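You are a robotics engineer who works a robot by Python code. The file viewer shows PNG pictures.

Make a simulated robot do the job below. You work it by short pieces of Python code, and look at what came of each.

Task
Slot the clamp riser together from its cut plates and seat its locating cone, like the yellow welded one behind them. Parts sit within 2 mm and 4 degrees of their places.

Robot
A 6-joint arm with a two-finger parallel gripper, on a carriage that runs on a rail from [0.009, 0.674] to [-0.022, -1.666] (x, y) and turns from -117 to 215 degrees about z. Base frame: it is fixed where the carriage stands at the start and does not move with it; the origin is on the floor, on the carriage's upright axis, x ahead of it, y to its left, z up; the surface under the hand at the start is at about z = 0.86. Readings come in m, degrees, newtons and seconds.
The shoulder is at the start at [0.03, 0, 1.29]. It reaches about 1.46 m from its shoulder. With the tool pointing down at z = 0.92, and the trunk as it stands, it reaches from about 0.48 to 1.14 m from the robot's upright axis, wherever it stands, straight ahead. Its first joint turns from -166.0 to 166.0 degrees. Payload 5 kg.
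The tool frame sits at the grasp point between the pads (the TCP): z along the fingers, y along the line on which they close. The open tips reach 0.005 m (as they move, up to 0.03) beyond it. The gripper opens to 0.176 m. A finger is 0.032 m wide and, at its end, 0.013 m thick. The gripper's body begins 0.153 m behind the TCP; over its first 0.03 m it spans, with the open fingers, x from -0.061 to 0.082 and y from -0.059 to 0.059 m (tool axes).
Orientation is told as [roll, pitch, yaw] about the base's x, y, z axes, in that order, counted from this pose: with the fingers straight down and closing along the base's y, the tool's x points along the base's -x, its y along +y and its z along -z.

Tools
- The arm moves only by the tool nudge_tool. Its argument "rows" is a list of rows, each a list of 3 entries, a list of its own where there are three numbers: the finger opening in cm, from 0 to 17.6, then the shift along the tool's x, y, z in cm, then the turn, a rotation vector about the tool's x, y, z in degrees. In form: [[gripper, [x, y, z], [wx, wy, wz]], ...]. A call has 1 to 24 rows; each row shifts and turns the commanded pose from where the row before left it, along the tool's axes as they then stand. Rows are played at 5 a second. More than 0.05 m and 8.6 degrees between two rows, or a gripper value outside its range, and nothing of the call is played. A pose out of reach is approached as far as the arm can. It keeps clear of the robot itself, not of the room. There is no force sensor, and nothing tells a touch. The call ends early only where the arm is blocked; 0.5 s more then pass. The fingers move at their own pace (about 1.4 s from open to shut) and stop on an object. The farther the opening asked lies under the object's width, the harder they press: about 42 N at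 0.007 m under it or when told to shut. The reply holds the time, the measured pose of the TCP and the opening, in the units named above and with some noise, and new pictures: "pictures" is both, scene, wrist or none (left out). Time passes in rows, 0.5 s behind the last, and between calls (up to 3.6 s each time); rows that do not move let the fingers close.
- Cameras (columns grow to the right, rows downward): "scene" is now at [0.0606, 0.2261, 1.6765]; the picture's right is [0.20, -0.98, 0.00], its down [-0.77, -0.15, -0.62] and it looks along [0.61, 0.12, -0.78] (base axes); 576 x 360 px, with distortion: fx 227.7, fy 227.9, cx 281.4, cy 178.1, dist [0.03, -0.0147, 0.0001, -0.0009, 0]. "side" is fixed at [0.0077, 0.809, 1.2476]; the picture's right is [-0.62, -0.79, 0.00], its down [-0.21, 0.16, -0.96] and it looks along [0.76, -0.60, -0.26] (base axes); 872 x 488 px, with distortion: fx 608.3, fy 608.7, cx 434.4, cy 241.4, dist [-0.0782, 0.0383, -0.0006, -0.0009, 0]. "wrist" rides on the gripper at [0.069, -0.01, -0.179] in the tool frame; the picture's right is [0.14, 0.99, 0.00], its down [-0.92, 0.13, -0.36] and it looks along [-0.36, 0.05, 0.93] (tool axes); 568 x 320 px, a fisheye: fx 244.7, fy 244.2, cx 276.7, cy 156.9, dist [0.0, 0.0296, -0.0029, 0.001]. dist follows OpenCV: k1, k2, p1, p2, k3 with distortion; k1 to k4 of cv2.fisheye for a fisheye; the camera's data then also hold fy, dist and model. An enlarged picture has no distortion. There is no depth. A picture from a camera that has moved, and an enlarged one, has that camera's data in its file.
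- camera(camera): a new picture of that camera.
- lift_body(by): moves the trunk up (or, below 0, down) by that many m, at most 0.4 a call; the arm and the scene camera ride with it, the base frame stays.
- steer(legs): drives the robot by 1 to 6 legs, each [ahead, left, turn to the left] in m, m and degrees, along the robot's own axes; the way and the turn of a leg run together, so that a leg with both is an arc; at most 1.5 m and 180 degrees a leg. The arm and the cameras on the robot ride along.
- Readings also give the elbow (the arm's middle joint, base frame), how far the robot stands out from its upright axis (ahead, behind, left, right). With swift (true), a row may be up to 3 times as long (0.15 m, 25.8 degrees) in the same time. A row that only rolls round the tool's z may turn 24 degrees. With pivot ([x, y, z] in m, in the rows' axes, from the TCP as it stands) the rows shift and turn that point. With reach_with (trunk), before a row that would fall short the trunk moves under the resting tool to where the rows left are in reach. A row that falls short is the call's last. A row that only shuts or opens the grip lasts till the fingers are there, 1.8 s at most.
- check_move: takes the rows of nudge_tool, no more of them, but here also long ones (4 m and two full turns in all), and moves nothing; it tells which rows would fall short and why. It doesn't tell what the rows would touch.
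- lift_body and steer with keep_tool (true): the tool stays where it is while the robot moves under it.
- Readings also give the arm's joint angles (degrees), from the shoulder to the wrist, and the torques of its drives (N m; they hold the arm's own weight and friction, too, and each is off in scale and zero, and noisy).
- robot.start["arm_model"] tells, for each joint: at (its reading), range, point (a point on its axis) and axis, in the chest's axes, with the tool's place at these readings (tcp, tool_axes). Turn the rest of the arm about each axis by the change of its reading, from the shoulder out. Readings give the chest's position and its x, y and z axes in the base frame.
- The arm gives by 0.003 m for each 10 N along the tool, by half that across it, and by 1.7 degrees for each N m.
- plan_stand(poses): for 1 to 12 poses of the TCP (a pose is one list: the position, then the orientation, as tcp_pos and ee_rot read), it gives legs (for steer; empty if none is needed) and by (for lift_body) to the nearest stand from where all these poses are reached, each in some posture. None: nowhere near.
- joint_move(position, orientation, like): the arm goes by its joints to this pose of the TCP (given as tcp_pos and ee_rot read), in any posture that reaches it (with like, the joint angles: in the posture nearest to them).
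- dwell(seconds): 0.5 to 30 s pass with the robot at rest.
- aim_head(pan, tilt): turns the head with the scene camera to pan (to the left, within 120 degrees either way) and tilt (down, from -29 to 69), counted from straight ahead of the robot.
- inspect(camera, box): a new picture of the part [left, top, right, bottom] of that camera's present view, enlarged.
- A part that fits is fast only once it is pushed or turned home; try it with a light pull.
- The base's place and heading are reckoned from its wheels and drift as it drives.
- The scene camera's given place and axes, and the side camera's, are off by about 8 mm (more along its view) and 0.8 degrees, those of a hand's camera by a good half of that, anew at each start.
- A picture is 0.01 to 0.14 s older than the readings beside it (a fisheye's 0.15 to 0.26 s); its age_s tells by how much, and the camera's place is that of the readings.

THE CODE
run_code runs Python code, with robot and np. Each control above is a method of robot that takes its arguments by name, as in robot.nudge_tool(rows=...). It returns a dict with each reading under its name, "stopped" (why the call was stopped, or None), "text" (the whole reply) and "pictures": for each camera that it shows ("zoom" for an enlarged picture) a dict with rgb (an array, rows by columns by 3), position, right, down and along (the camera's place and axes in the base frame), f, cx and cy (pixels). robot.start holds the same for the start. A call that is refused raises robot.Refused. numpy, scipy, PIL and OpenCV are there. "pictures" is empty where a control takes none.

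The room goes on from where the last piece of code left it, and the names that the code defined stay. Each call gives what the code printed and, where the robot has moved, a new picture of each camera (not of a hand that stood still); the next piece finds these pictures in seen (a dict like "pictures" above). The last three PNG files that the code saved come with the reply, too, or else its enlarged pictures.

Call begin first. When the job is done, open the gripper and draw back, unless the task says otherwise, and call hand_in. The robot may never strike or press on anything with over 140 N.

Request:
begin()

```text
The code runs in /workdir/runs/start0.
clock: 0.0
tcp_pos: [0.6458, -0.2232, 1.1673]
ee_rot: [-0.1, 0.0, 0.0]
gripper_width: 0.1759
joint angles: [19.9, 27.0, 0.0, 115.9, 0.0, 37.2, -19.9]
joint torques: [0.7, -47.55, -0.43, -15.0, -0.18, -0.89, 0.02]
elbow: [0.3436, -0.1155, 1.8484]
trunk travel left (down, up): [-0.257, 0.093]
robot x, y, heading: [0.0041, -0.0026, 0.1]
stands out: [0.715, 0.247, 0.905, 1.898]
chest position: [0.0006, 0.0006, 1.2892]
chest axes: [[1.0, 0.0, 0.0], [0.0, 1.0, 0.0], [0.0, 0.0, 1.0]]
head pan, tilt: [11.3, 51.5]
at 0 s; pictures: scene, wrist, side
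```

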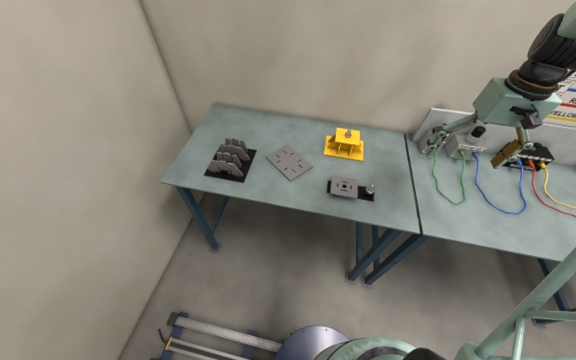

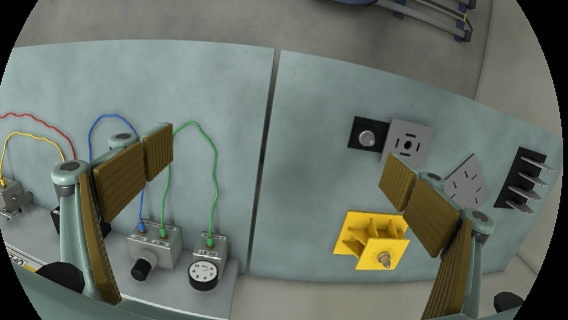

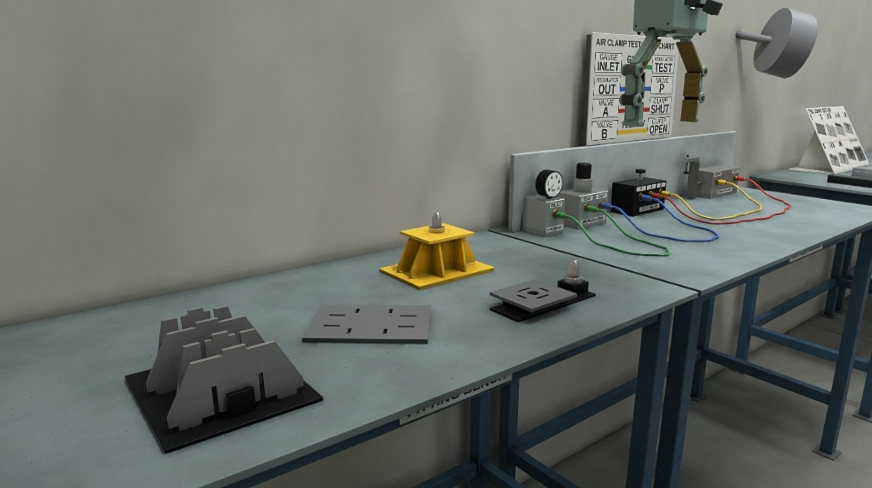

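```python
import json
print({k:(v if k!='pictures' else None) for k,v in robot.start.items()})
from PIL import Image
def sv(r,name,key='zoom'):
    Image.fromarray(r['pictures'][key]['rgb']).save(name)
r=robot.inspect(camera='side',box=[110,290,340,460]); sv(r,'a.png'); print(r['text'])
r=robot.inspect(camera='side',box=[370,195,510,300]); sv(r,'b.png')
r=robot.inspect(camera='side',box=[470,245,610,335]); sv(r,'c.png')
print({k:v for k,v in r['pictures']['zoom'].items() if k!='rgb'}, r['pictures']['zoom']['rgb'].shape)
```

```text
{'stopped': None, 'text': 'clock: 0.0\ntcp_pos: [0.6458, -0.2232, 1.1673]\nee_rot: [-0.1, 0.0, 0.0]\ngripper_width: 0.1759\njoint angles: [19.9, 27.0, 0.0, 115.9, 0.0, 37.2, -19.9]\njoint torques: [0.7, -47.55, -0.43, -15.0, -0.18, -0.89, 0.02]\nelbow: [0.3436, -0.1155, 1.8484]\ntrunk travel left (down, up): [-0.257, 0.093]\nrobot x, y, heading: [0.0041, -0.0026, 0.1]\nstands out: [0.715, 0.247, 0.905, 1.898]\nchest position: [0.0006, 0.0006, 1.2892]\nchest axes: [[1.0, 0.0, 0.0], [0.0, 1.0, 0.0], [0.0, 0.0, 1.0]]\nhead pan, tilt: [11.3, 51.5]', 'clock': 0.0, 'tcp_pos': [0.6458, -0.2232, 1.1673], 'ee_rot': [-0.1, 0.0, 0.0], 'gripper_width': 0.1759, 'joint angles': [19.9, 27.0, 0.0, 115.9, 0.0, 37.2, -19.9], 'joint torques': [0.7, -47.55, -0.43, -15.0, -0.18, -0.89, 0.02], 'elbow': [0.3436, -0.1155, 1.8484], 'trunk travel left (down, up)': [-0.257, 0.093], 'robot x, y, heading': [0.0041, -0.0026, 0.1], 'stands out': [0.715, 0.247, 0.905, 1.898], 'chest position': [0.0006, 0.0006, 1.2892], 'chest axes': [[1.0, 0.0, 0.0], [0.0, 1.0, 0.0], [0.0, 0.0, 1.0]], 'head pan, tilt': [11.3, 51.5], 'pictures': None, 'arm_model': {'at': [19.9, 26.97, 0.0, 115.87, -0.01, 37.16, -19.89], 'range': [[-164.0, 164.0], [-84.0, 118.0], [0.0, 0.0], [2.0, 147.0], [-164.0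, 164.0], [-115.0, 115.0], [-172.0, 172.0]], 'point': [[0.03, 0.0, -0.178], [0.03, 0.0, 0.0], [0.1131, -0.0301, 0.1737], [0.3448, -0.1139, 0.5585], [0.464, -0.1571, 0.4657], [0.6457, -0.2228, 0.2108], [0.6457, -0.2229, 0.1408]], 'axis': [[0.0, 0.0, -1.0], [0.3403, 0.9403, 0.0], [0.0, 0.0, 0.0], [0.3403, 0.9403, 0.0], [0.568, -0.2056, -0.7969], [0.3402, 0.9403, -0.0001], [0.0, -0.0001, -1.0]], 'slides': [False, False, False, False, False, False, False], 'tcp': [0.6457, -0.2229, -0.1222], 'tool_axes': [[-1.0, 0.0, 0.0], [0.0, 1.0, -0.0001], [0.0, -0.0001, -1.0]]}}
2.77 times; it has an f, cx and cy of its own
{'position': array([0.0077, 0.809 , 1.2476]), 'right': array([-0.6184, -0.7858,  0.    ]), 'down': array([-0.2069,  0.1628, -0.9647]), 'along': array([ 0.7581, -0.5966, -0.2632]), 'f': 3263.3, 'cx': -135.1, 'cy': -19.3, 'age_s': 0.021} (487, 872, 3)
at 0 s; pictures: a.png, b.png, c.png
```

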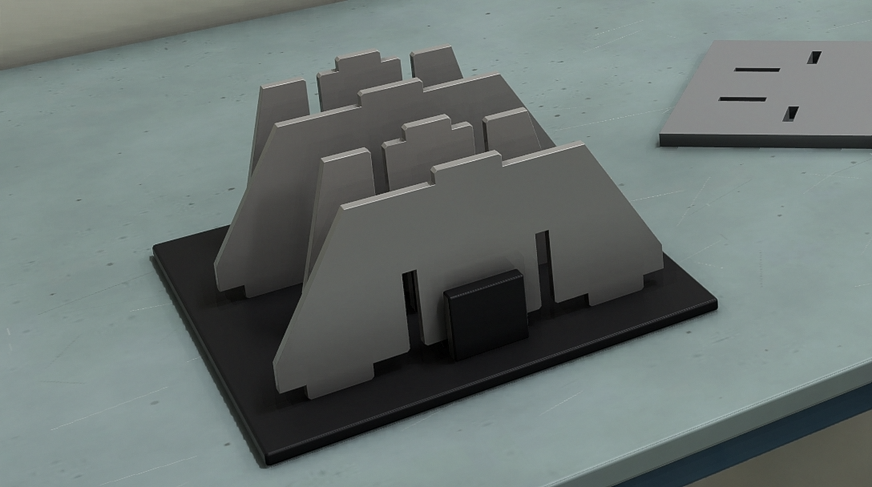

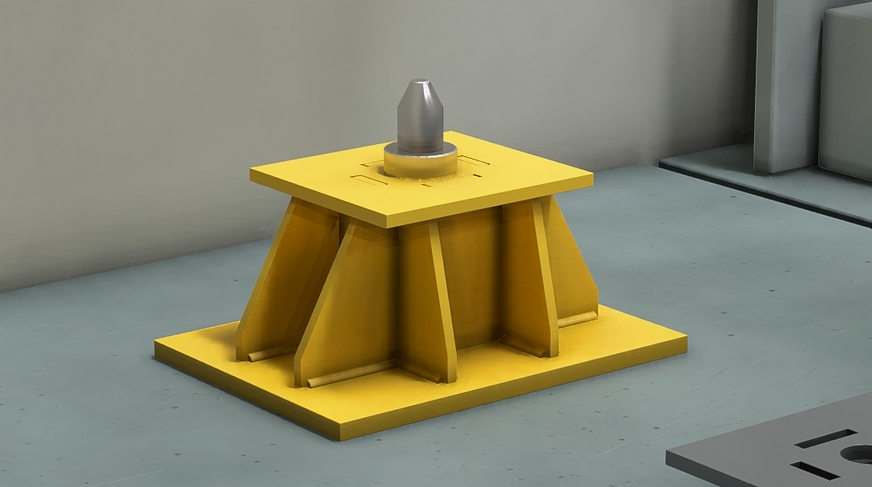

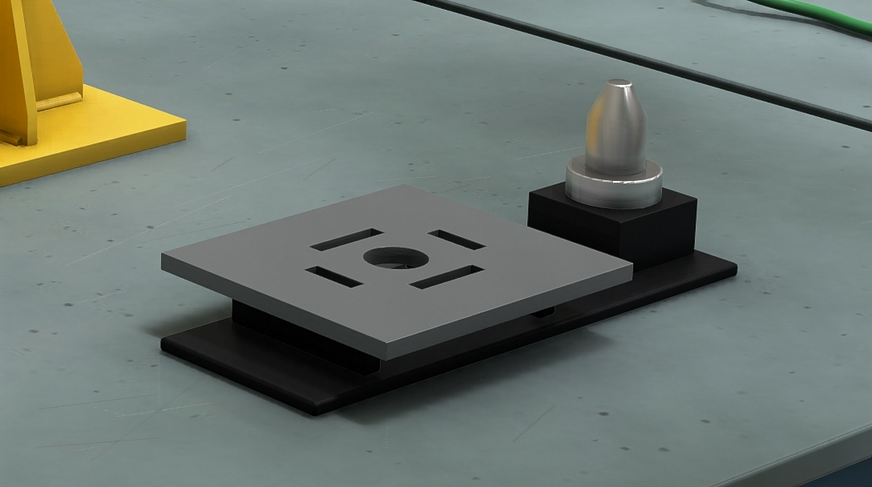

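```python
r=robot.inspect(camera='side',box=[290,280,450,360]); sv(r,'a.png'); print(r['text'])
r=robot.inspect(camera='scene',box=[195,120,330,200]); sv(r,'b.png'); print(r['text'])
r=robot.inspect(camera='scene',box=[290,115,400,210]); sv(r,'c.png'); print(r['text'])
for k,v in robot.start['pictures'].items(): print(k,{a:b for a,b in v.items() if a!='rgb'})
```

```text
5.41 times; it has an f, cx and cy of its own
4.28 times; it has an f, cx and cy of its own
3.78 times; it has an f, cx and cy of its own
scene {'position': array([0.0606, 0.2261, 1.6765]), 'right': array([ 0.1958, -0.9806,  0.    ]), 'down': array([-0.7674, -0.1532, -0.6227]), 'along': array([ 0.6106,  0.1219, -0.7825]), 'f': 227.7, 'cx': 281.4, 'cy': 178.1, 'fy': 227.9, 'dist': array([ 0.03  , -0.0147,  0.0001, -0.0009,  0.    ]), 'model': 'radial', 'age_s': 0.022}
wrist {'position': array([ 0.5786, -0.2317,  1.3455]), 'right': array([-0.1382,  0.9904, -0.001 ]), 'down': array([0.9236, 0.1292, 0.3609]), 'along': array([ 0.3575,  0.0489, -0.9326]), 'f': 244.7, 'cx': 276.7, 'cy': 156.9, 'fy': 244.2, 'dist': array([ 0.    ,  0.0296, -0.0029,  0.001 ]), 'model': 'fisheye', 'age_s': 0.215}
side {'position': array([0.0077, 0.809 , 1.2476]), 'right': array([-0.6184, -0.7858,  0.    ]), 'down': array([-0.2069,  0.1628, -0.9647]), 'along': array([ 0.7581, -0.5966, -0.2632]), 'f': 608.3, 'cx': 434.4, 'cy': 241.4, 'fy': 608.7, 'dist': array([-0.0782,  0.0383, -0.0006, -0.0009,  0.    ]), 'model': 'radial', 'age_s': 0.021}
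at 0 s; pictures: a.png, b.png, c.png
```

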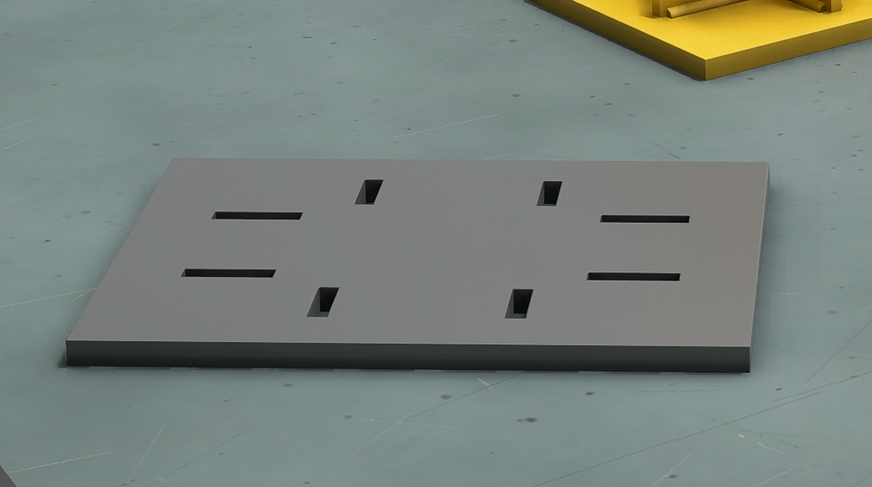

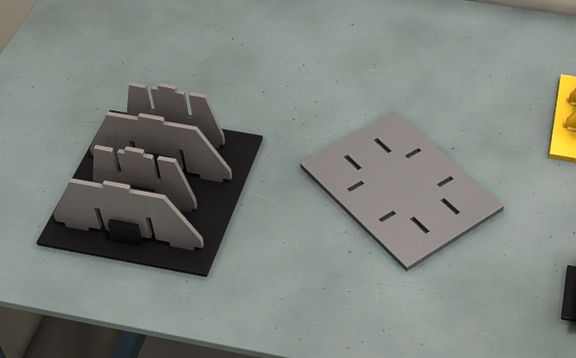

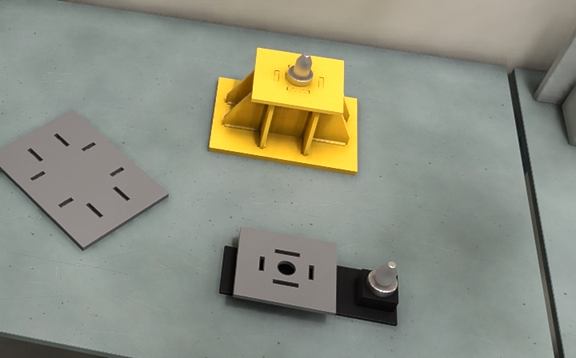

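```python
lib = r'''
import numpy as np, cv2, pickle
from PIL import Image, ImageDraw
from scipy.spatial.transform import Rotation as Rot
R0=np.diag([-1.,1,-1])
def rpy2R(e): return Rot.from_euler('xyz',e,degrees=True).as_matrix()@R0
def R2rpy(R): return Rot.from_matrix(R@R0).as_euler('xyz',degrees=True)
def camR(c): return np.array([c['right'],c['down'],c['along']],float).T
def undist(c,uv):
    uv=np.array(uv,float).reshape(-1,1,2)
    K=np.array([[c['f'],0,c['cx']],[0,c.get('fy',c['f']),c['cy']],[0,0,1.]])
    m=c.get('model')
    if m=='fisheye': p=cv2.fisheye.undistortPoints(uv,K,np.array(c['dist'],float))
    elif m=='radial': p=cv2.undistortPoints(uv,K,np.array(c['dist'],float))
    else: p=cv2.undistortPoints(uv,K,None)
    p=p.reshape(-1,2)
    return np.c_[p,np.ones(len(p))]
def rays(c,uv):
    d=undist(c,uv)@camR(c).T
    return d/np.linalg.norm(d,axis=1,keepdims=True)
def onz(c,uv,z):
    d=rays(c,uv); o=np.array(c['position'])
    return o+d*((z-o[2])/d[:,2])[:,None]
def projc(c,Pc):
    Pc=np.array(Pc,float).reshape(-1,3)
    K=np.array([[c['f'],0,c['cx']],[0,c.get('fy',c['f']),c['cy']],[0,0,1.]])
    m=c.get('model')
    if m=='fisheye': p=cv2.fisheye.projectPoints(Pc.reshape(-1,1,3),np.zeros(3),np.zeros(3),K,np.array(c['dist'],float))[0]
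    elif m=='radial': p=cv2.projectPoints(Pc,np.zeros(3),np.zeros(3),K,np.array(c['dist'],float))[0]
    else: p=Pc[:,:2]/Pc[:,2:3]*c['f']+[c['cx'],c['cy']]
    return p.reshape(-1,2)
def proj(c,P):
    P=np.array(P,float).reshape(-1,3)
    return projc(c,(P-np.array(c['position']))@camR(c))
def tri(obs):
    A=np.zeros((3,3));b=np.zeros(3)
    for c,uv in obs:
        d=rays(c,uv)[0];M=np.eye(3)-np.outer(d,d);A+=M;b+=M@np.array(c['position'])
    return np.linalg.solve(A,b)
'''
open('lib.py','w').write(lib); exec(lib)
np.set_printoptions(precision=4,suppress=True,linewidth=160)
S=robot.start['pictures']
sc=S['scene'];sd=S['side']
print('base corners scene',onz(sc,[[286,146],[312,168],[290,181],[265,158]],0.868))
print('base corners side',onz(sd,[[322,305],[431,306],[428,339],[303,338]],0.868))
print('rack',onz(sc,[[204,175],[243,183],[257,150]],0.865), onz(sd,[[166,449],[323,398],[125,376]],0.865))
print('top',onz(sc,[[333,177],[358,180],[357,197],[329,193]],0.885))
print('cone tip',tri([(sc,[371,184]),(sd,[575,260])]))
print('yellow cone tip',tri([(sc,[349,129]),(sd,[437,212])]))
```

```text
base corners scene [[0.9014 0.37   0.868 ]
 [0.7791 0.2228 0.868 ]
 [0.6827 0.3109 0.868 ]
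 [0.7986 0.455  0.868 ]]
base corners side [[0.8943 0.357  0.868 ]
 [0.7754 0.2122 0.868 ]
 [0.6715 0.2988 0.868 ]
 [0.7897 0.445  0.868 ]]
rack [[0.6422 0.7041 0.865 ]
 [0.6328 0.5154 0.865 ]
 [0.8472 0.5086 0.865 ]] [[0.6233 0.6903 0.865 ]
 [0.6178 0.5038 0.865 ]
 [0.8285 0.6881 0.865 ]]
top [[0.7294 0.1252 0.885 ]
 [0.7338 0.0166 0.885 ]
 [0.6414 0.0215 0.885 ]
 [0.6388 0.1367 0.885 ]]
cone tip [ 0.6704 -0.0233  0.9356]
yellow cone tip [0.9326 0.0806 0.9909]
at 0 s; pictures: none, as the robot has not moved
```

```python
lib2 = r'''
class St: pass
def meas(r): return np.array(r['tcp_pos']), rpy2R(r['ee_rot'])
def mkrows(p0,Ra,p1,Rb,g,step=0.04,astep=7.0,nmin=1):
    rv=Rot.from_matrix(Ra.T@Rb).as_rotvec()
    n=max(nmin,int(np.ceil(np.linalg.norm(p1-p0)/step-1e-9)),int(np.ceil(np.degrees(np.linalg.norm(rv))/astep-1e-9)))
    rows=[];R=Ra.copy()
    for i in range(n):
        d=R.T@(p1-p0)/n
        rows.append([float(g),[float(x) for x in d*100],[float(x) for x in np.degrees(rv/n)]])
        R=R@Rot.from_rotvec(rv/n).as_matrix()
    return rows
def go(p=None,R=None,g=None,step=0.04,astep=7.0,nmin=1,pics=None,hold=0,verbose=True):
    p=st.p.copy() if p is None else np.array(p,float)
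    R=st.R.copy() if R is None else (rpy2R(R) if np.ndim(R)==1 else np.array(R))
    g=st.g if g is None else g
    rows=mkrows(st.p,st.R,p,R,g,step,astep,nmin)+[[float(g),[0,0,0],[0,0,0]]]*hold
    for i in range(0,len(rows),24):
        kw={}
        if pics and i+24>=len(rows): kw['pictures']=pics
        r=robot.nudge_tool(rows=rows[i:i+24],**kw)
        st.r=r
        if r['stopped']:
            print('STOPPED',r['stopped'],r['text']); st.p,st.R=meas(r); st.g=g
            raise RuntimeError('stopped')
    st.p,st.R,st.g=p,R,g
    if verbose: rep(r)
    return r
def rep(r):
    mp,mR=meas(r)
    print('t',r['clock'],'tcp',mp,'err mm',np.round((mp-st.p)*1000,1),'rot',r['ee_rot'],'rerr',np.round(np.degrees(Rot.from_matrix(mR@st.R.T).as_rotvec()),2),'w',r['gripper_width'])
def info(c): return {a:b for a,b in c.items() if a!='rgb'}
def save(c,name): Image.fromarray(c['rgb']).save(name)
def zoom(cam,box,name=None):
    r=robot.inspect(camera=cam,box=[int(round(x)) for x in box]); c=r['pictures']['zoom']
    if name: save(c,name)
    return c
'''
open('lib2.py','w').write(lib2); exec(lib2)
st=St(); st.p=np.array([0.6457,-0.2229,1.167]); st.R=R0.copy(); st.g=17.6
r=go([0.74,0.33,1.167],pics='wrist')
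print(r['text'])
r=go([0.74,0.33,1.02],pics='wrist')
print(r['text']); print(info(r['pictures']['wrist']))
```

```text
t 3.5 tcp [0.7397 0.3299 1.1664] err mm [-0.3 -0.1 -0.6] rot [-0.7, 0.2, -0.1] rerr [-0.7  0.2 -0.1] w 0.1759
clock: 3.5
tcp_pos: [0.7397, 0.3299, 1.1664]
ee_rot: [-0.7, 0.2, -0.1]
gripper_width: 0.1759
joint angles: [-25.2, 35.5, 0.0, 98.3, -0.7, 46.6, 25.7]
joint torques: [-1.28, -57.76, -0.2, -17.18, -0.49, -0.51, 0.47]
elbow: [0.4072, 0.1766, 1.7906]
joints allow a turn about the tool's z of: [140.0, -190.0]
trunk travel left (down, up): [-0.257, 0.093]
robot x, y, heading: [0.0041, -0.0026, 0.1]
stands out: [0.81, 0.247, 0.905, 1.898]
chest position: [0.0007, 0.0004, 1.2891]
chest axes: [[1.0, -0.0002, -0.0001], [0.0002, 1.0, 0.0002], [0.0001, -0.0002, 1.0]]
head pan, tilt: [11.3, 51.5]
t 4.8 tcp [0.7394 0.3309 1.0236] err mm [-0.6  0.9  3.6] rot [-0.1, 0.2, 0.0] rerr [-0.1  0.2  0. ] w 0.1759
clock: 4.8
tcp_pos: [0.7394, 0.3309, 1.0236]
ee_rot: [-0.1, 0.2, 0.0]
gripper_width: 0.1759
joint angles: [-24.9, 44.4, 0.0, 102.1, 0.0, 33.7, 24.9]
joint torques: [-0.55, -59.54, -0.75, -12.71, -0.35, -0.55, 0.11]
elbow: [0.4715, 0.2036, 1.7206]
joints allow a turn about the tool's z of: [140.0, -190.0]
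trunk travel left (down, up): [-0.257, 0.093]
robot x, y, heading: [0.0041, -0.0026, 0.1]
stands out: [0.811, 0.247, 0.905, 1.898]
chest position: [-0.0005, -0.0001, 1.2889]
chest axes: [[1.0, 0.0, 0.0005], [0.0, 1.0, 0.0002], [-0.0005, -0.0002, 1.0]]
head pan, tilt: [11.3, 51.5]
{'position': array([0.6717, 0.3194, 1.2001]), 'right': array([-0.1397,  0.9902, -0.0006]), 'down': array([0.9235, 0.1305, 0.3606]), 'along': array([ 0.3571,  0.0499, -0.9327]), 'f': 244.7, 'cx': 276.7, 'cy': 156.9, 'fy': 244.2, 'dist': array([ 0.    ,  0.0296, -0.0029,  0.001 ]), 'model': 'fisheye', 'age_s': 0.208}
at 5 s; pictures: scene, wrist, side
```

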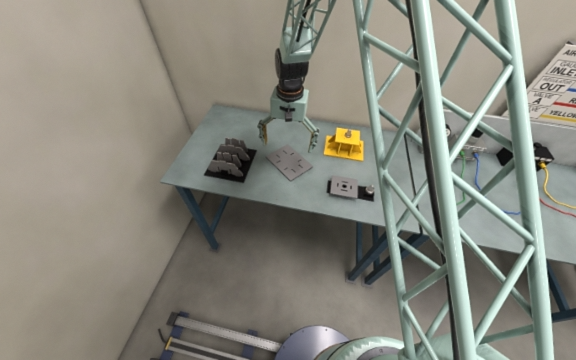

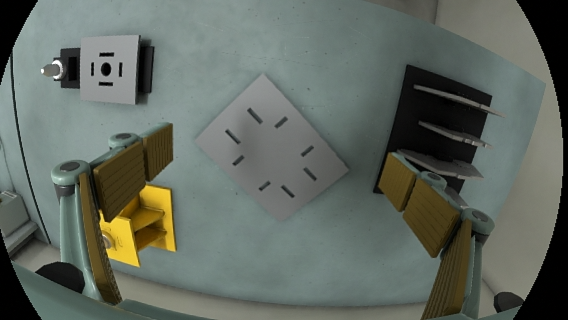

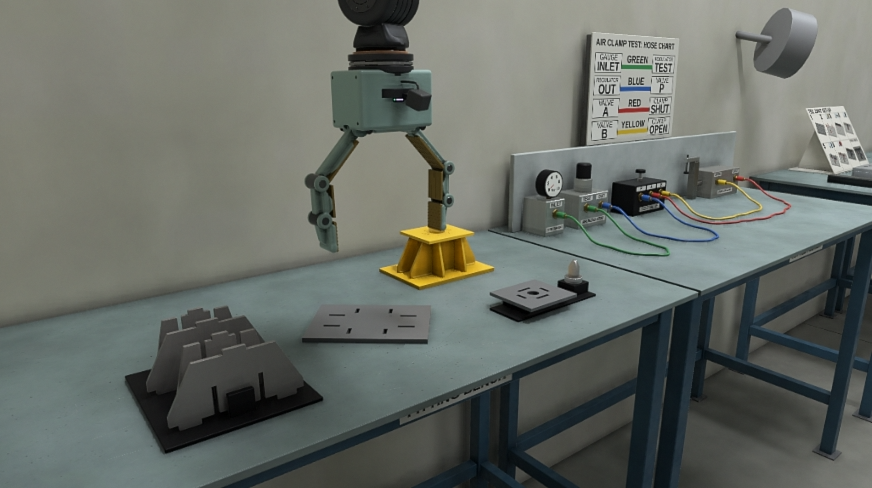

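```python
for i in range(5):
    r=robot.dwell(seconds=0.5); rep(r)
c=zoom('wrist',[185,65,360,230],'a.png'); print(info(c),c['rgb'].shape)
c2=zoom('wrist',[370,55,510,200],'b.png'); print(info(c2),c2['rgb'].shape)
c3=zoom('wrist',[30,25,170,115],'c.png'); print(info(c3),c3['rgb'].shape)
```

```text
t 5.3 tcp [0.7392 0.3309 1.0231] err mm [-0.8  0.9  3.1] rot [0.1, 0.0, -0.1] rerr [ 0.1 -0.  -0.1] w 0.1759
t 5.8 tcp [0.7392 0.3309 1.0231] err mm [-0.8  0.9  3.1] rot [0.1, 0.0, -0.1] rerr [ 0.1 -0.  -0.1] w 0.1759
t 6.3 tcp [0.7392 0.3309 1.0231] err mm [-0.8  0.9  3.1] rot [0.1, 0.0, -0.1] rerr [ 0.1 -0.  -0.1] w 0.1759
t 6.8 tcp [0.7392 0.3309 1.0231] err mm [-0.8  0.9  3.1] rot [0.1, 0.0, -0.1] rerr [ 0.1 -0.  -0.1] w 0.1759
t 7.3 tcp [0.7392 0.3309 1.0231] err mm [-0.8  0.9  3.1] rot [0.1, 0.0, -0.1] rerr [ 0.1 -0.  -0.1] w 0.1759
{'position': array([0.67  , 0.3203, 1.2003]), 'right': array([-0.1381,  0.9904, -0.0002]), 'down': array([0.9224, 0.1287, 0.364 ]), 'along': array([ 0.3606,  0.0502, -0.9313]), 'f': 723.3, 'cx': 298.6, 'cy': 316.9, 'age_s': 0.225} (568, 568, 3)
{'position': array([0.67  , 0.3203, 1.2003]), 'right': array([-0.1381,  0.9904, -0.0002]), 'down': array([0.9224, 0.1287, 0.364 ]), 'along': array([ 0.3606,  0.0502, -0.9313]), 'f': 535.6, 'cx': -215.7, 'cy': 387.4, 'age_s': 0.225} (568, 568, 3)
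{'position': array([0.67  , 0.3203, 1.2003]), 'right': array([-0.1381,  0.9904, -0.0002]), 'down': array([0.9224, 0.1287, 0.364 ]), 'along': array([ 0.3606,  0.0502, -0.9313]), 'f': 451.1, 'cx': 780.0, 'cy': 534.4, 'age_s': 0.225} (568, 568, 3)
at 7 s; pictures: scene, wrist, side, a.png, b.png, c.png
```

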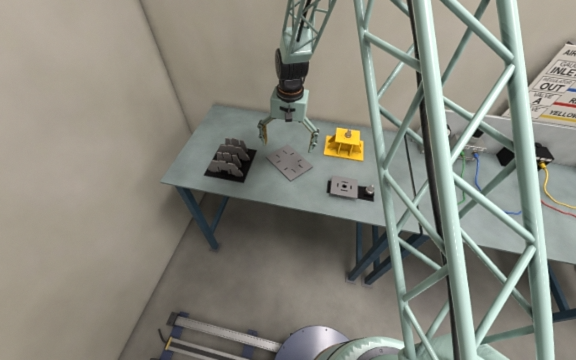

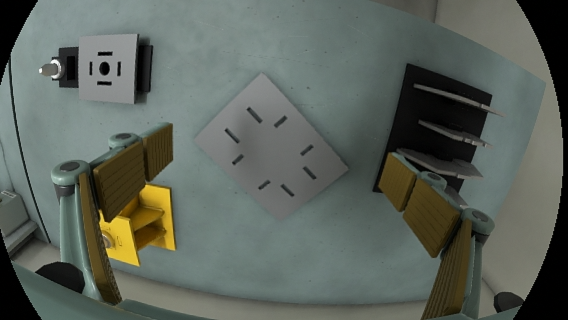

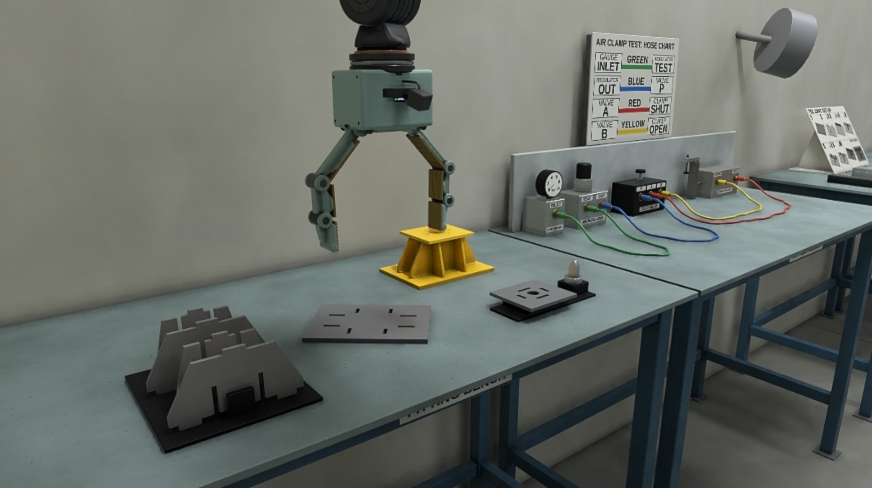

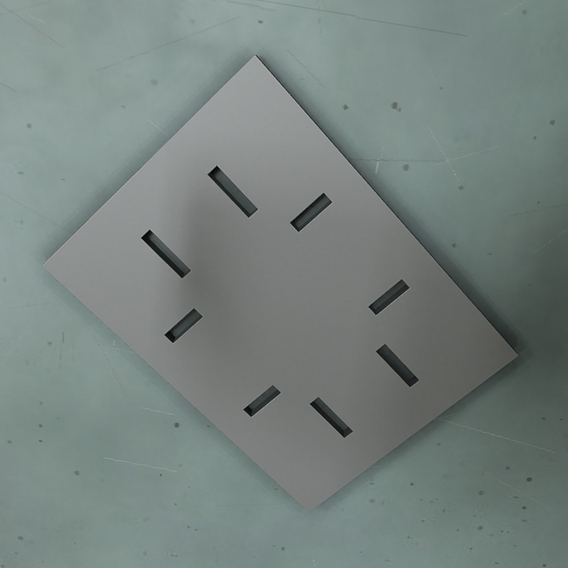

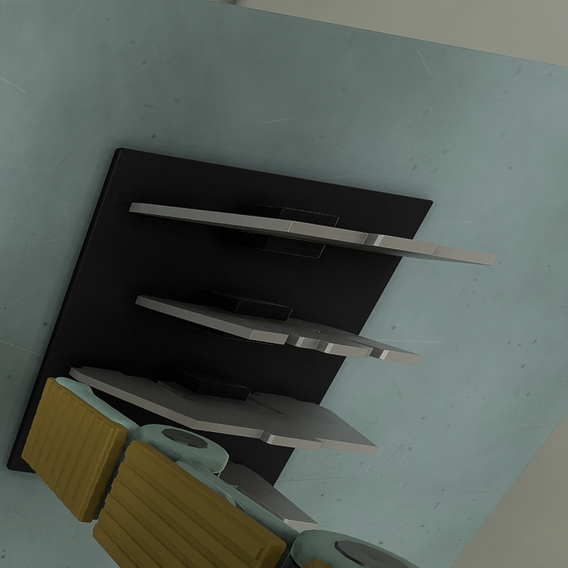

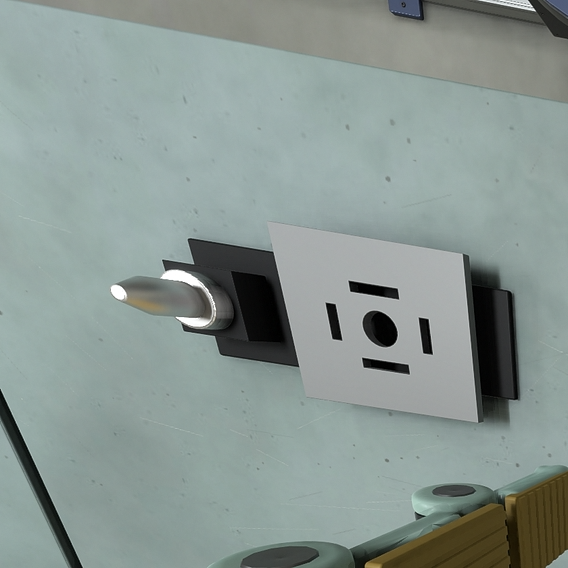

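```python
P=onz(c,[[256,55],[519,353],[311,511],[43,265]],0.868); print(P, np.linalg.norm(P-np.roll(P,1,0),axis=1))
ctr=P.mean(0); u=(P[1]-P[0]+P[2]-P[3]); u/=np.linalg.norm(u); v=np.cross([0,0,1],u); print(ctr,np.degrees(np.arctan2(u[1],u[0])))
sl=[[[217,166],[257,209],[248,217],[208,175]],[[149,230],[190,270],[182,278],[141,238]],[[385,344],[419,381],[410,387],[376,351]],[[318,397],[352,431],[344,438],[310,404]],
[[324,193],[332,202],[298,232],[290,223]],[[402,279],[409,287],[376,315],[369,307]],[[195,308],[202,316],[172,343],[164,335]],[[273,386],[280,393],[251,417],[243,410]]]
for s in sl:
    Q=onz(c,s,0.868)-ctr; print(np.round(np.c_[Q@u,Q@v]*1000,1).tolist())
lib3=r'''
def wristcam(r=None):
    return robot.camera(camera='wrist')['pictures']['wrist']
def zoom_pts(cam,P,name=None,margin=8,c0=None):
    if c0 is None: c0=robot.camera(camera=cam)['pictures'][cam]
    uv=proj(c0,P); H,W=c0['rgb'].shape[:2]
    lo=np.maximum(uv.min(0)-margin,0); hi=np.minimum(uv.max(0)+margin,[W,H])
    r=robot.inspect(camera=cam,box=[int(lo[0]),int(lo[1]),int(np.ceil(hi[0])),int(np.ceil(hi[1]))]); c=r['pictures']['zoom']
    c=dict(c); c['cam']=cam; c['tp'],c['tR']=meas(st.r); c['q']=st.r['joint angles']; c['cp']=st.p.copy(); c['cR']=st.R.copy()
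    if name: save(c,name)
    return c
def settle(t=0.8):
    st.r=robot.dwell(seconds=t); return st.r
'''
open('lib3.py','w').write(lib3); exec(lib3)
baseP=P.copy()
views=[]
settle(0.5); views.append(zoom_pts('wrist',baseP))
poses=[([0.78,0.33,0.97],[0,0,0]),([0.78,0.33,0.97],[0,0,40]),([0.78,0.33,1.0],[0,0,-50]),([0.78,0.33,1.12],[0,0,-50])]
for p,e in poses:
    go(p,e,verbose=False); rep(settle()); views.append(zoom_pts('wrist',baseP))
for i,w in enumerate(views[-4:-1]): save(w,f'v{i}.png')
```

```text
[[0.6809 0.3032 0.868 ]
 [0.8027 0.4507 0.868 ]
 [0.9115 0.3608 0.868 ]
 [0.7891 0.213  0.868 ]] [0.1409 0.1913 0.1411 0.1919]
[0.796  0.3319 0.868 ] 50.42192762235953
[[-73.1, 24.4], [-46.4, 24.1], [-46.5, 18.4], [-73.0, 18.5]]
[[-73.5, -20.3], [-46.6, -20.2], [-46.4, -26.0], [-73.4, -26.0]]
[[46.5, 24.0], [74.0, 23.6], [73.5, 18.0], [46.3, 18.2]]
[[46.0, -20.6], [73.0, -20.8], [73.3, -26.7], [46.2, -26.4]]
[[-30.9, 52.2], [-25.3, 52.1], [-25.4, 30.8], [-31.1, 30.9]]
[[25.8, 52.1], [31.2, 52.0], [31.5, 30.8], [26.0, 31.0]]
[[-31.3, -32.4], [-26.0, -32.8], [-25.9, -54.2], [-31.6, -54.0]]
[[25.7, -33.4], [31.0, -33.5], [31.1, -54.2], [25.3, -54.4]]
t 9.5 tcp [0.7802 0.3286 0.9717] err mm [ 0.2 -1.4  1.7] rot [0.0, 0.1, 0.0] rerr [0.  0.1 0. ] w 0.1759
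t 11.9 tcp [0.7805 0.3312 0.9701] err mm [0.5 1.2 0.1] rot [-0.1, 0.0, 40.1] rerr [-0.08 -0.06  0.1 ] w 0.1759
t 15.7 tcp [0.779  0.3319 1.0001] err mm [-1.   1.9  0.1] rot [-0.1, 0.1, -49.8] rerr [0.01 0.14 0.2 ] w 0.1759
t 17.5 tcp [0.7797 0.3312 1.1209] err mm [-0.3  1.2  0.9] rot [-0.2, 0.0, -49.8] rerr [-0.13  0.15  0.2 ] w 0.1759
at 17 s; pictures: scene, wrist, side, v0.png, v1.png, v2.png
```

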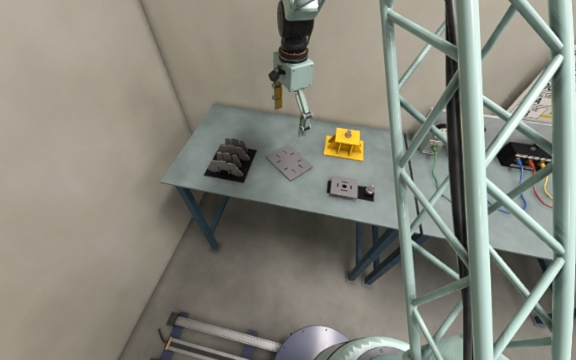

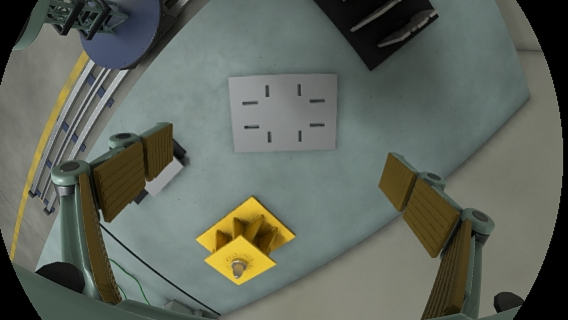

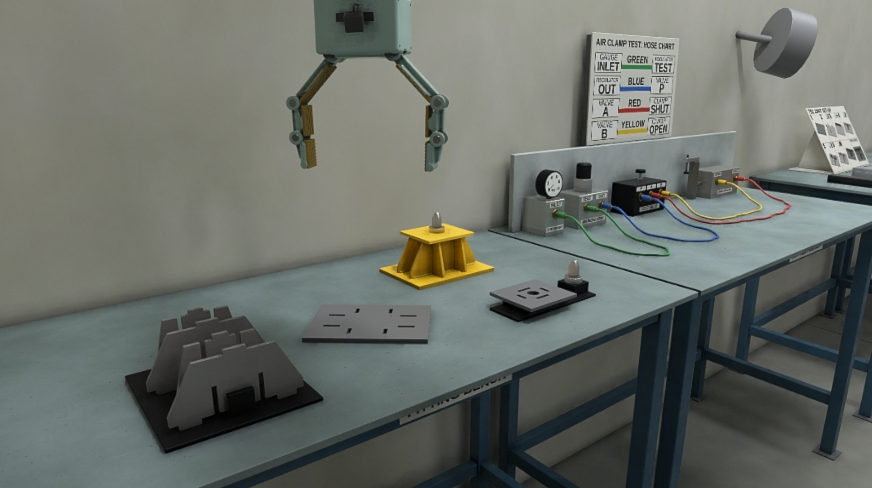

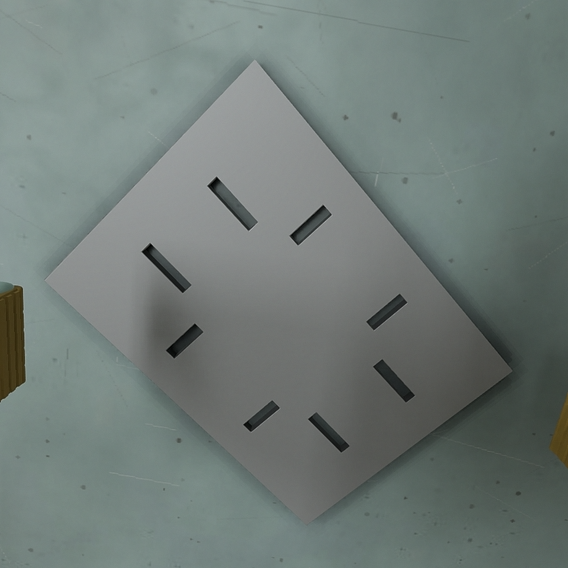

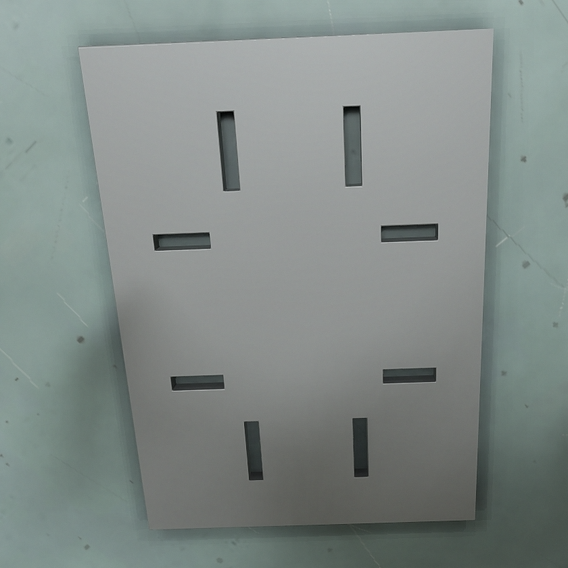

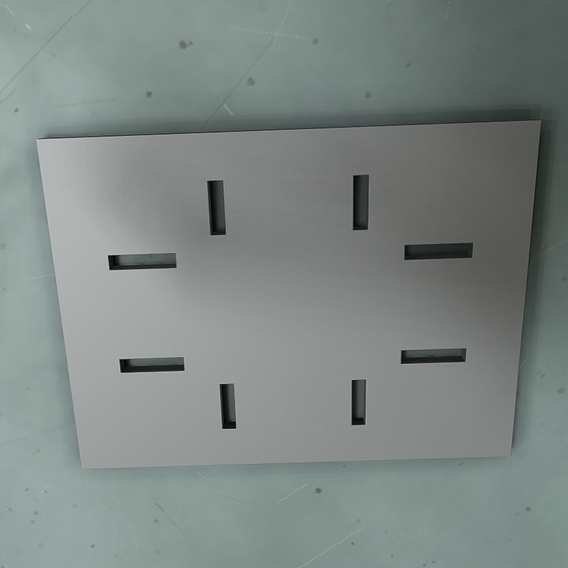

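```python
poses=[([0.78,0.33,1.02],[0,0,-90]),([0.78,0.33,1.0],[0,0,-130]),([0.80,0.33,1.02],[0,15,-50]),([0.78,0.33,1.03],[0,-15,-40]),([0.78,0.35,1.03],[15,0,-20]),([0.78,0.31,1.03],[-15,0,10]),([0.80,0.34,1.02],[0,0,90]),([0.80,0.34,1.08],[0,0,50]),([0.80,0.34,0.97],[0,0,50])]
for p,e in poses:
    go(p,e,verbose=False); rep(settle()); views.append(zoom_pts('wrist',baseP))
go([0.78,0.34,1.06],[0,0,0])
pickle.dump(views,open('views.pkl','wb'))
W=Image.new('RGB',(284*5,284*3))
for i,w in enumerate(views): W.paste(Image.fromarray(w['rgb']).resize((284,284)),(284*(i%5),284*(i//5)))
W.save('a.png')
```

```text
t 19.9 tcp [0.7783 0.3326 1.0202] err mm [-1.7  2.6  0.2] rot [-0.1, -0.2, -89.7] rerr [-0.2  0.1  0.3] w 0.1759
t 22.3 tcp [0.7808 0.3302 0.9989] err mm [ 0.8  0.2 -1.1] rot [0.1, -0.1, -129.9] rerr [-0.14 -0.01  0.1 ] w 0.1759
t 25.9 tcp [0.8005 0.331  1.0196] err mm [ 0.5  1.  -0.4] rot [-0.2, 14.9, -49.9] rerr [-0.2   0.08  0.15] w 0.1759
t 28.2 tcp [0.7795 0.3299 1.0288] err mm [-0.5 -0.1 -1.2] rot [0.2, -15.1, -39.9] rerr [ 0.08 -0.2   0.15] w 0.1759
t 30.5 tcp [0.7813 0.35   1.0298] err mm [ 1.3  0.  -0.2] rot [15.2, 0.1, -20.0] rerr [ 0.22  0.03 -0.  ] w 0.1759
t 33.3 tcp [0.7809 0.3096 1.0313] err mm [ 0.9 -0.4  1.3] rot [-14.9, 0.0, 10.0] rerr [0.1  0.02 0.  ] w 0.1759
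t 36.8 tcp [0.801  0.3398 1.0211] err mm [ 1.  -0.2  1.1] rot [-0.1, 0.0, 90.3] rerr [ 0.  -0.1  0.3] w 0.1759
t 39.4 tcp [0.8017 0.3408 1.0794] err mm [ 1.7  0.8 -0.6] rot [0.2, 0.0, 50.0] rerr [0.13 0.15 0.  ] w 0.1759
t 41.2 tcp [0.8002 0.3401 0.9698] err mm [ 0.2  0.1 -0.2] rot [0.1, -0.1, 50.0] rerr [0.14 0.01 0.  ] w 0.1759
t 43.2 tcp [0.7801 0.3397 1.0623] err mm [ 0.1 -0.3  2.3] rot [0.2, -0.1, -0.1] rerr [ 0.2 -0.1 -0.1] w 0.1759
at 43 s; pictures: scene, wrist, side, a.png
```

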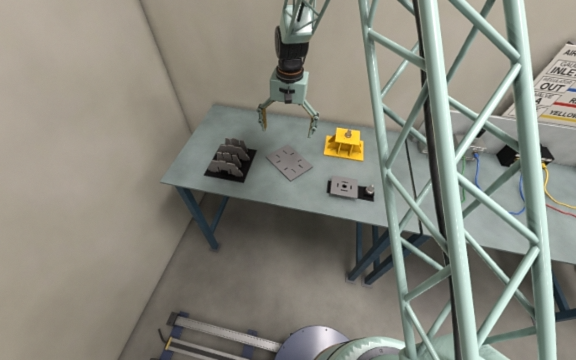

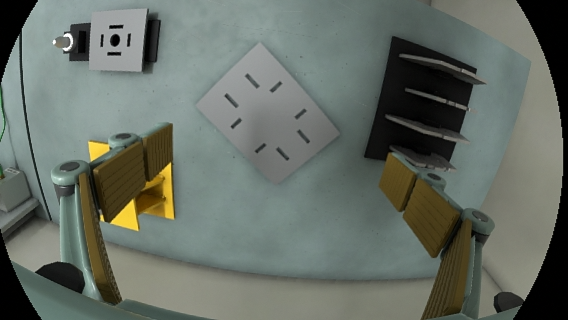

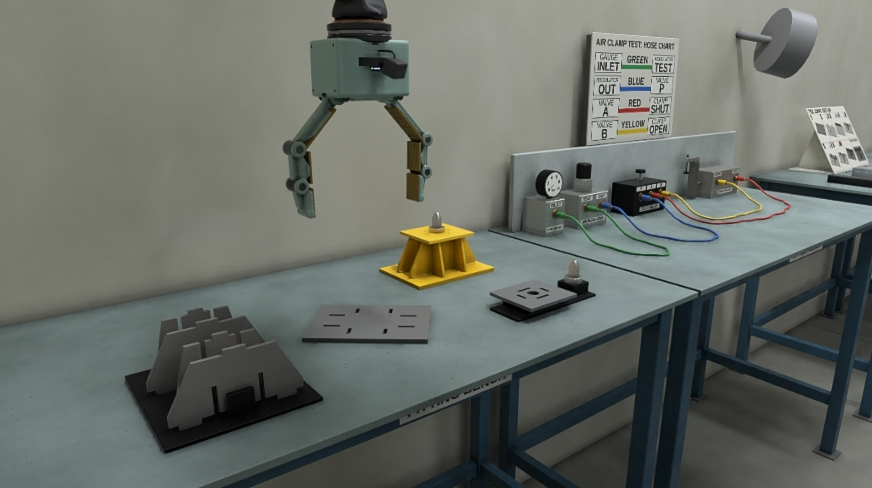

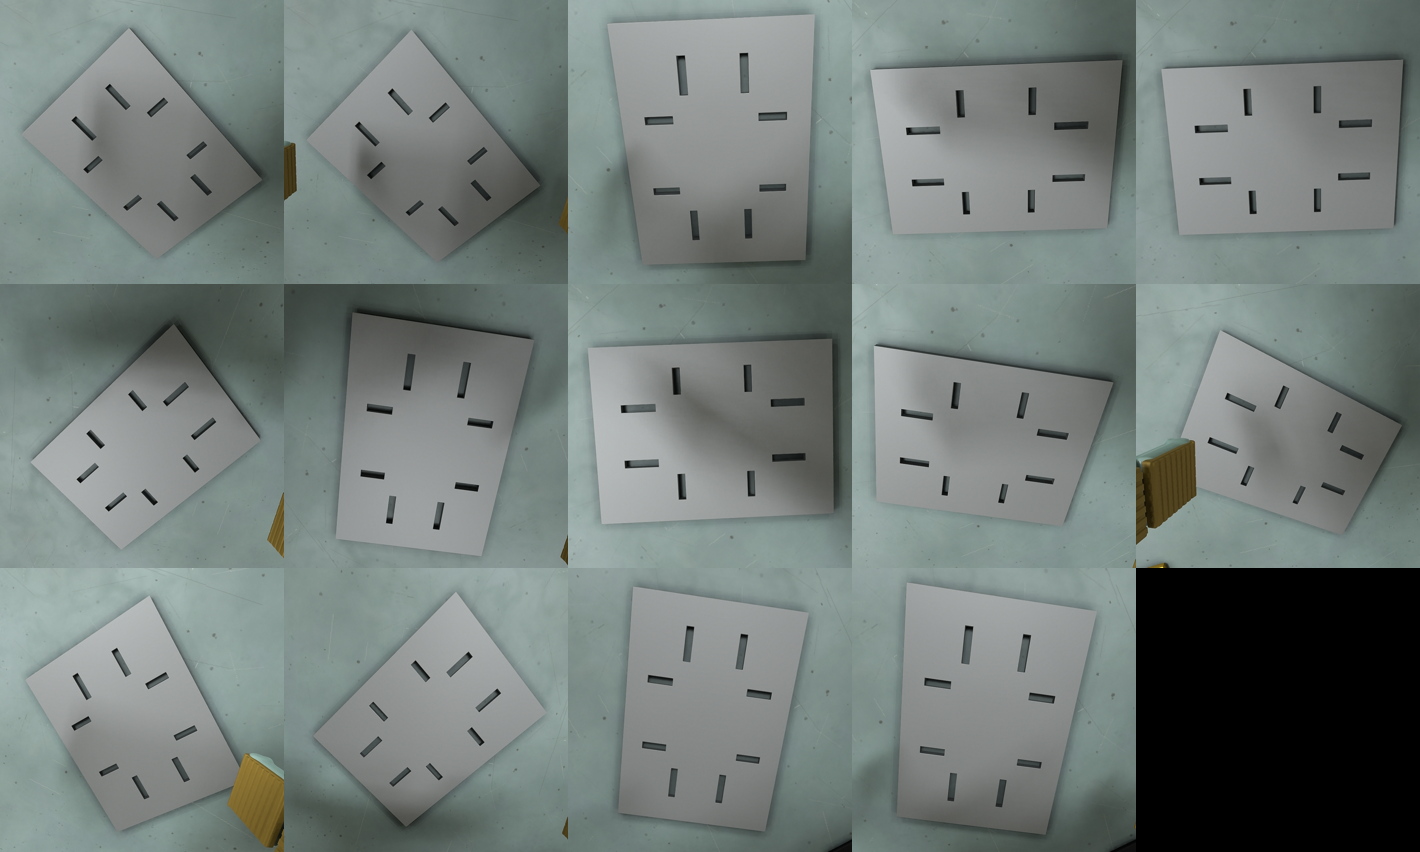

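```python
lib4=r'''
from scipy.optimize import least_squares
from scipy.ndimage import map_coordinates, gaussian_filter
def T_(R,p):
    T=np.eye(4);T[:3,:3]=R;T[:3,3]=p;return T
def Tv(x): return T_(Rot.from_rotvec(x[3:6]).as_matrix(),x[:3])
def vT(T): return np.r_[T[:3,3],Rot.from_matrix(T[:3,:3]).as_rotvec()]
def ap(T,P): return np.asarray(P,float)@T[:3,:3].T+T[:3,3]
inv=np.linalg.inv
def camT(c): 
    U,_,V=np.linalg.svd(camR(c)); return T_(U@V,np.array(c['position']))
def Rz(d): return Rot.from_euler('z',d,degrees=True).as_matrix()
def rect(x0,x1,y0,y1,z=0):
    p=np.array([[x0,y0,z],[x1,y0,z],[x1,y1,z],[x0,y1,z]],float)
    return [[p[i],p[(i+1)%4]] for i in range(4)]
def base_segs(d):
    L,W,a0,a1,av,w,b0,b1,bu=d
    S=rect(-L/2,L/2,-W/2,W/2)
    for su in(-1,1):
        for sv in(-1,1):
            S+=rect(su*a0,su*a1,sv*av-w/2,sv*av+w/2)
            S+=rect(su*bu-w/2,su*bu+w/2,sv*b0,sv*b1)
    return np.array(S)/1000
def fimg(c,s=0.7):
    k=('f',s)
    if k not in c: c[k]=np.stack([gaussian_filter(c['rgb'][...,i].astype(float),s) for i in range(3)],-1)
    return c[k]
def find_edges(c,segs_c,rng=4,sp=4,thr=2.0,trim=2.5,mask=None,near=0.0):
    # segs_c: segments in camera frame. returns (seg idx, t, found uv, strength)
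    im=fimg(c);H,W=im.shape[:2];out=[]
    ss=np.arange(-rng,rng+.01,0.25)
    for i,(A,B) in enumerate(segs_c):
        if A[2]<0.02 or B[2]<0.02: continue
        a,b=projc(c,[A,B]);l=np.linalg.norm(b-a)
        if l<2*trim+1 or l>6000: continue
        n=max(1,int((l-2*trim)/sp)+1); ts=np.linspace(trim/l,1-trim/l,n) if n>1 else np.array([.5])
        P=A+(B-A)*ts[:,None]; uv=projc(c,P)
        ok=(uv[:,0]>rng+2)&(uv[:,0]<W-rng-3)&(uv[:,1]>rng+2)&(uv[:,1]<H-rng-3)
        if mask is not None:
            ok&=mask(P,uv)
        if not ok.any(): continue
        uv=uv[ok];ts=ts[ok]
        t=(b-a)/l;nn=np.array([-t[1],t[0]])
        prof=0
        for k in(-1,0,1):
            q=uv[:,None,:]+ss[None,:,None]*nn+k*t
            prof=prof+np.stack([map_coordinates(im[...,ch],[q[...,1],q[...,0]],order=1) for ch in range(3)],-1)/3
        g=np.linalg.norm(prof[:,4:]-prof[:,:-4],axis=-1)/np.sqrt(3); s2=ss[2:-2]
        gw=g*np.exp(-near*(s2/rng)**2)
        for j in range(len(uv)):
            pk=np.where((g[j,1:-1]>=g[j,:-2])&(g[j,1:-1]>g[j,2:]))[0]+1
            if len(pk)==0: continue
            m=pk[np.argmax(gw[j,pk])]
            if g[j,m]<thr: continue
            lo=max(0,m-3);hi=min(len(s2),m+4); ww=np.maximum(g[j,lo:hi]-0.6*g[j,m],0)
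            s=(ww*s2[lo:hi]).sum()/ww.sum()
            out.append([i,ts[j],*(uv[j]+s*nn),g[j,m]])
    return np.array(out).reshape(-1,5)
def edge_res(c,segs_c,E):
    idx=E[:,0].astype(int)
    a=projc(c,segs_c[:,0])[idx];b=projc(c,segs_c[:,1])[idx]
    t=b-a;t/=np.linalg.norm(t,axis=1,keepdims=True)
    d=E[:,2:4]-a
    return d[:,1]*t[:,0]-d[:,0]*t[:,1]
def fit_pose(c,segs,T,rngs=(5,3,2),mask=None,**kw):
    for rg in rngs:
        E=find_edges(c,ap(T,segs),rng=rg,mask=mask,**kw)
        s=least_squares(lambda x:edge_res(c,ap(T@Tv(x),segs),E),np.zeros(6),loss='cauchy',f_scale=0.4,x_scale=[.001]*3+[.01]*3)
        T=T@Tv(s.x)
    return T,E,s.fun
def draw(c,segs_c_list,name=None,scale=2,E=None,cols=None,gain=1.0):
    im=Image.fromarray(np.clip(c['rgb']*gain,0,255).astype(np.uint8));im=im.resize((int(im.width*scale),int(im.height*scale)),Image.BICUBIC);d=ImageDraw.Draw(im)
    cols=cols or ['red','lime','cyan','magenta','yellow','orange','blue']
    for k,S in enumerate(segs_c_list):
        for A,B in S:
            if A[2]<0.02 or B[2]<0.02: continue
            a,b=(projc(c,[A,B])+.5)*scale-.5
            d.line([*a,*b],fill=cols[k%len(cols)])
    if E is not None:
        for e in E:
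            x,y=(e[2:4]+.5)*scale-.5; d.point([x,y],fill='yellow')
    if name: im.save(name)
    return im
'''
open('lib4.py','w').write(lib4); exec(lib4)
bd=np.array([190,140,46,73,22,5.8,31.5,53,28.3])
Tb0=T_(Rz(50.4),[0.796,0.332,0.868])
def coarse_base(c,Tco,R=14):
    segs=base_segs(bd); im=fimg(c,1.0)
    gx=np.gradient(im,axis=1);gy=np.gradient(im,axis=0);G=np.minimum(np.sqrt((gx**2+gy**2).sum(-1)),15)
    G=gaussian_filter(G,1.0)
    best=None
    pts=np.concatenate([A+(B-A)*np.linspace(0,1,max(2,int(np.linalg.norm(B-A)/0.004)))[:,None] for A,B in segs])
    for da in(-1,0,1):
      for dx in np.arange(-R,R+1,1.0):
        for dy in np.arange(-R,R+1,1.0):
            T=Tco@T_(Rz(da),[dx/1000,dy/1000,0]); uv=projc(c,ap(T,pts))
            s=map_coordinates(G,[uv[:,1],uv[:,0]],order=1).sum()
            if best is None or s>best[0]: best=(s,T)
    return best[1]
for w in views:
    T=coarse_base(w,inv(camT(w))@Tb0,R=9)
    T,E,res=fit_pose(w,base_segs(bd),T,rngs=(6,4,3,2))
    w['Tb']=T; Tw=camT(w)@T
    print(Tw[:3,3],Rot.from_matrix(Tw[:3,:3]).as_euler('xyz',degrees=True).round(2),len(E),np.median(abs(res)).round(2))
draw(views[0],[ap(views[0]['Tb'],base_segs(bd))],'a.png')
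```

```text
[0.7953 0.331  0.8716] [ 0.54 -0.03 50.22] 547 0.1
[0.7954 0.3292 0.8713] [ 0.54  0.1  50.2 ] 540 0.11
[0.7934 0.3286 0.8723] [ 0.56  0.33 50.22] 706 0.18
[0.7987 0.331  0.8721] [ 0.42 -0.48 50.18] 662 0.14
[0.7989 0.3328 0.8723] [ 0.36 -0.37 50.28] 658 0.13
[0.8017 0.3282 0.8707] [ 0.15 -0.63 50.28] 532 0.12
[0.8007 0.3268 0.8716] [ 0.05 -0.49 50.25] 634 0.14
[0.7987 0.3301 0.8718] [ 0.51 -0.5  50.22] 681 0.17
[0.7977 0.3315 0.87  ] [ 0.32 -0.17 50.3 ] 607 0.11
[0.7968 0.3291 0.872 ] [ 0.46 -0.02 50.26] 524 0.12
[0.7947 0.3326 0.8707] [ 0.5  -0.02 50.15] 538 0.13
[0.7935 0.3242 0.8723] [ 0.45  0.41 50.26] 542 0.08
[0.7936 0.328  0.8711] [ 0.58  0.46 50.33] 636 0.12
[0.7939 0.3275 0.8723] [ 0.55  0.32 50.28] 658 0.15
at 43 s; pictures: a.png
```

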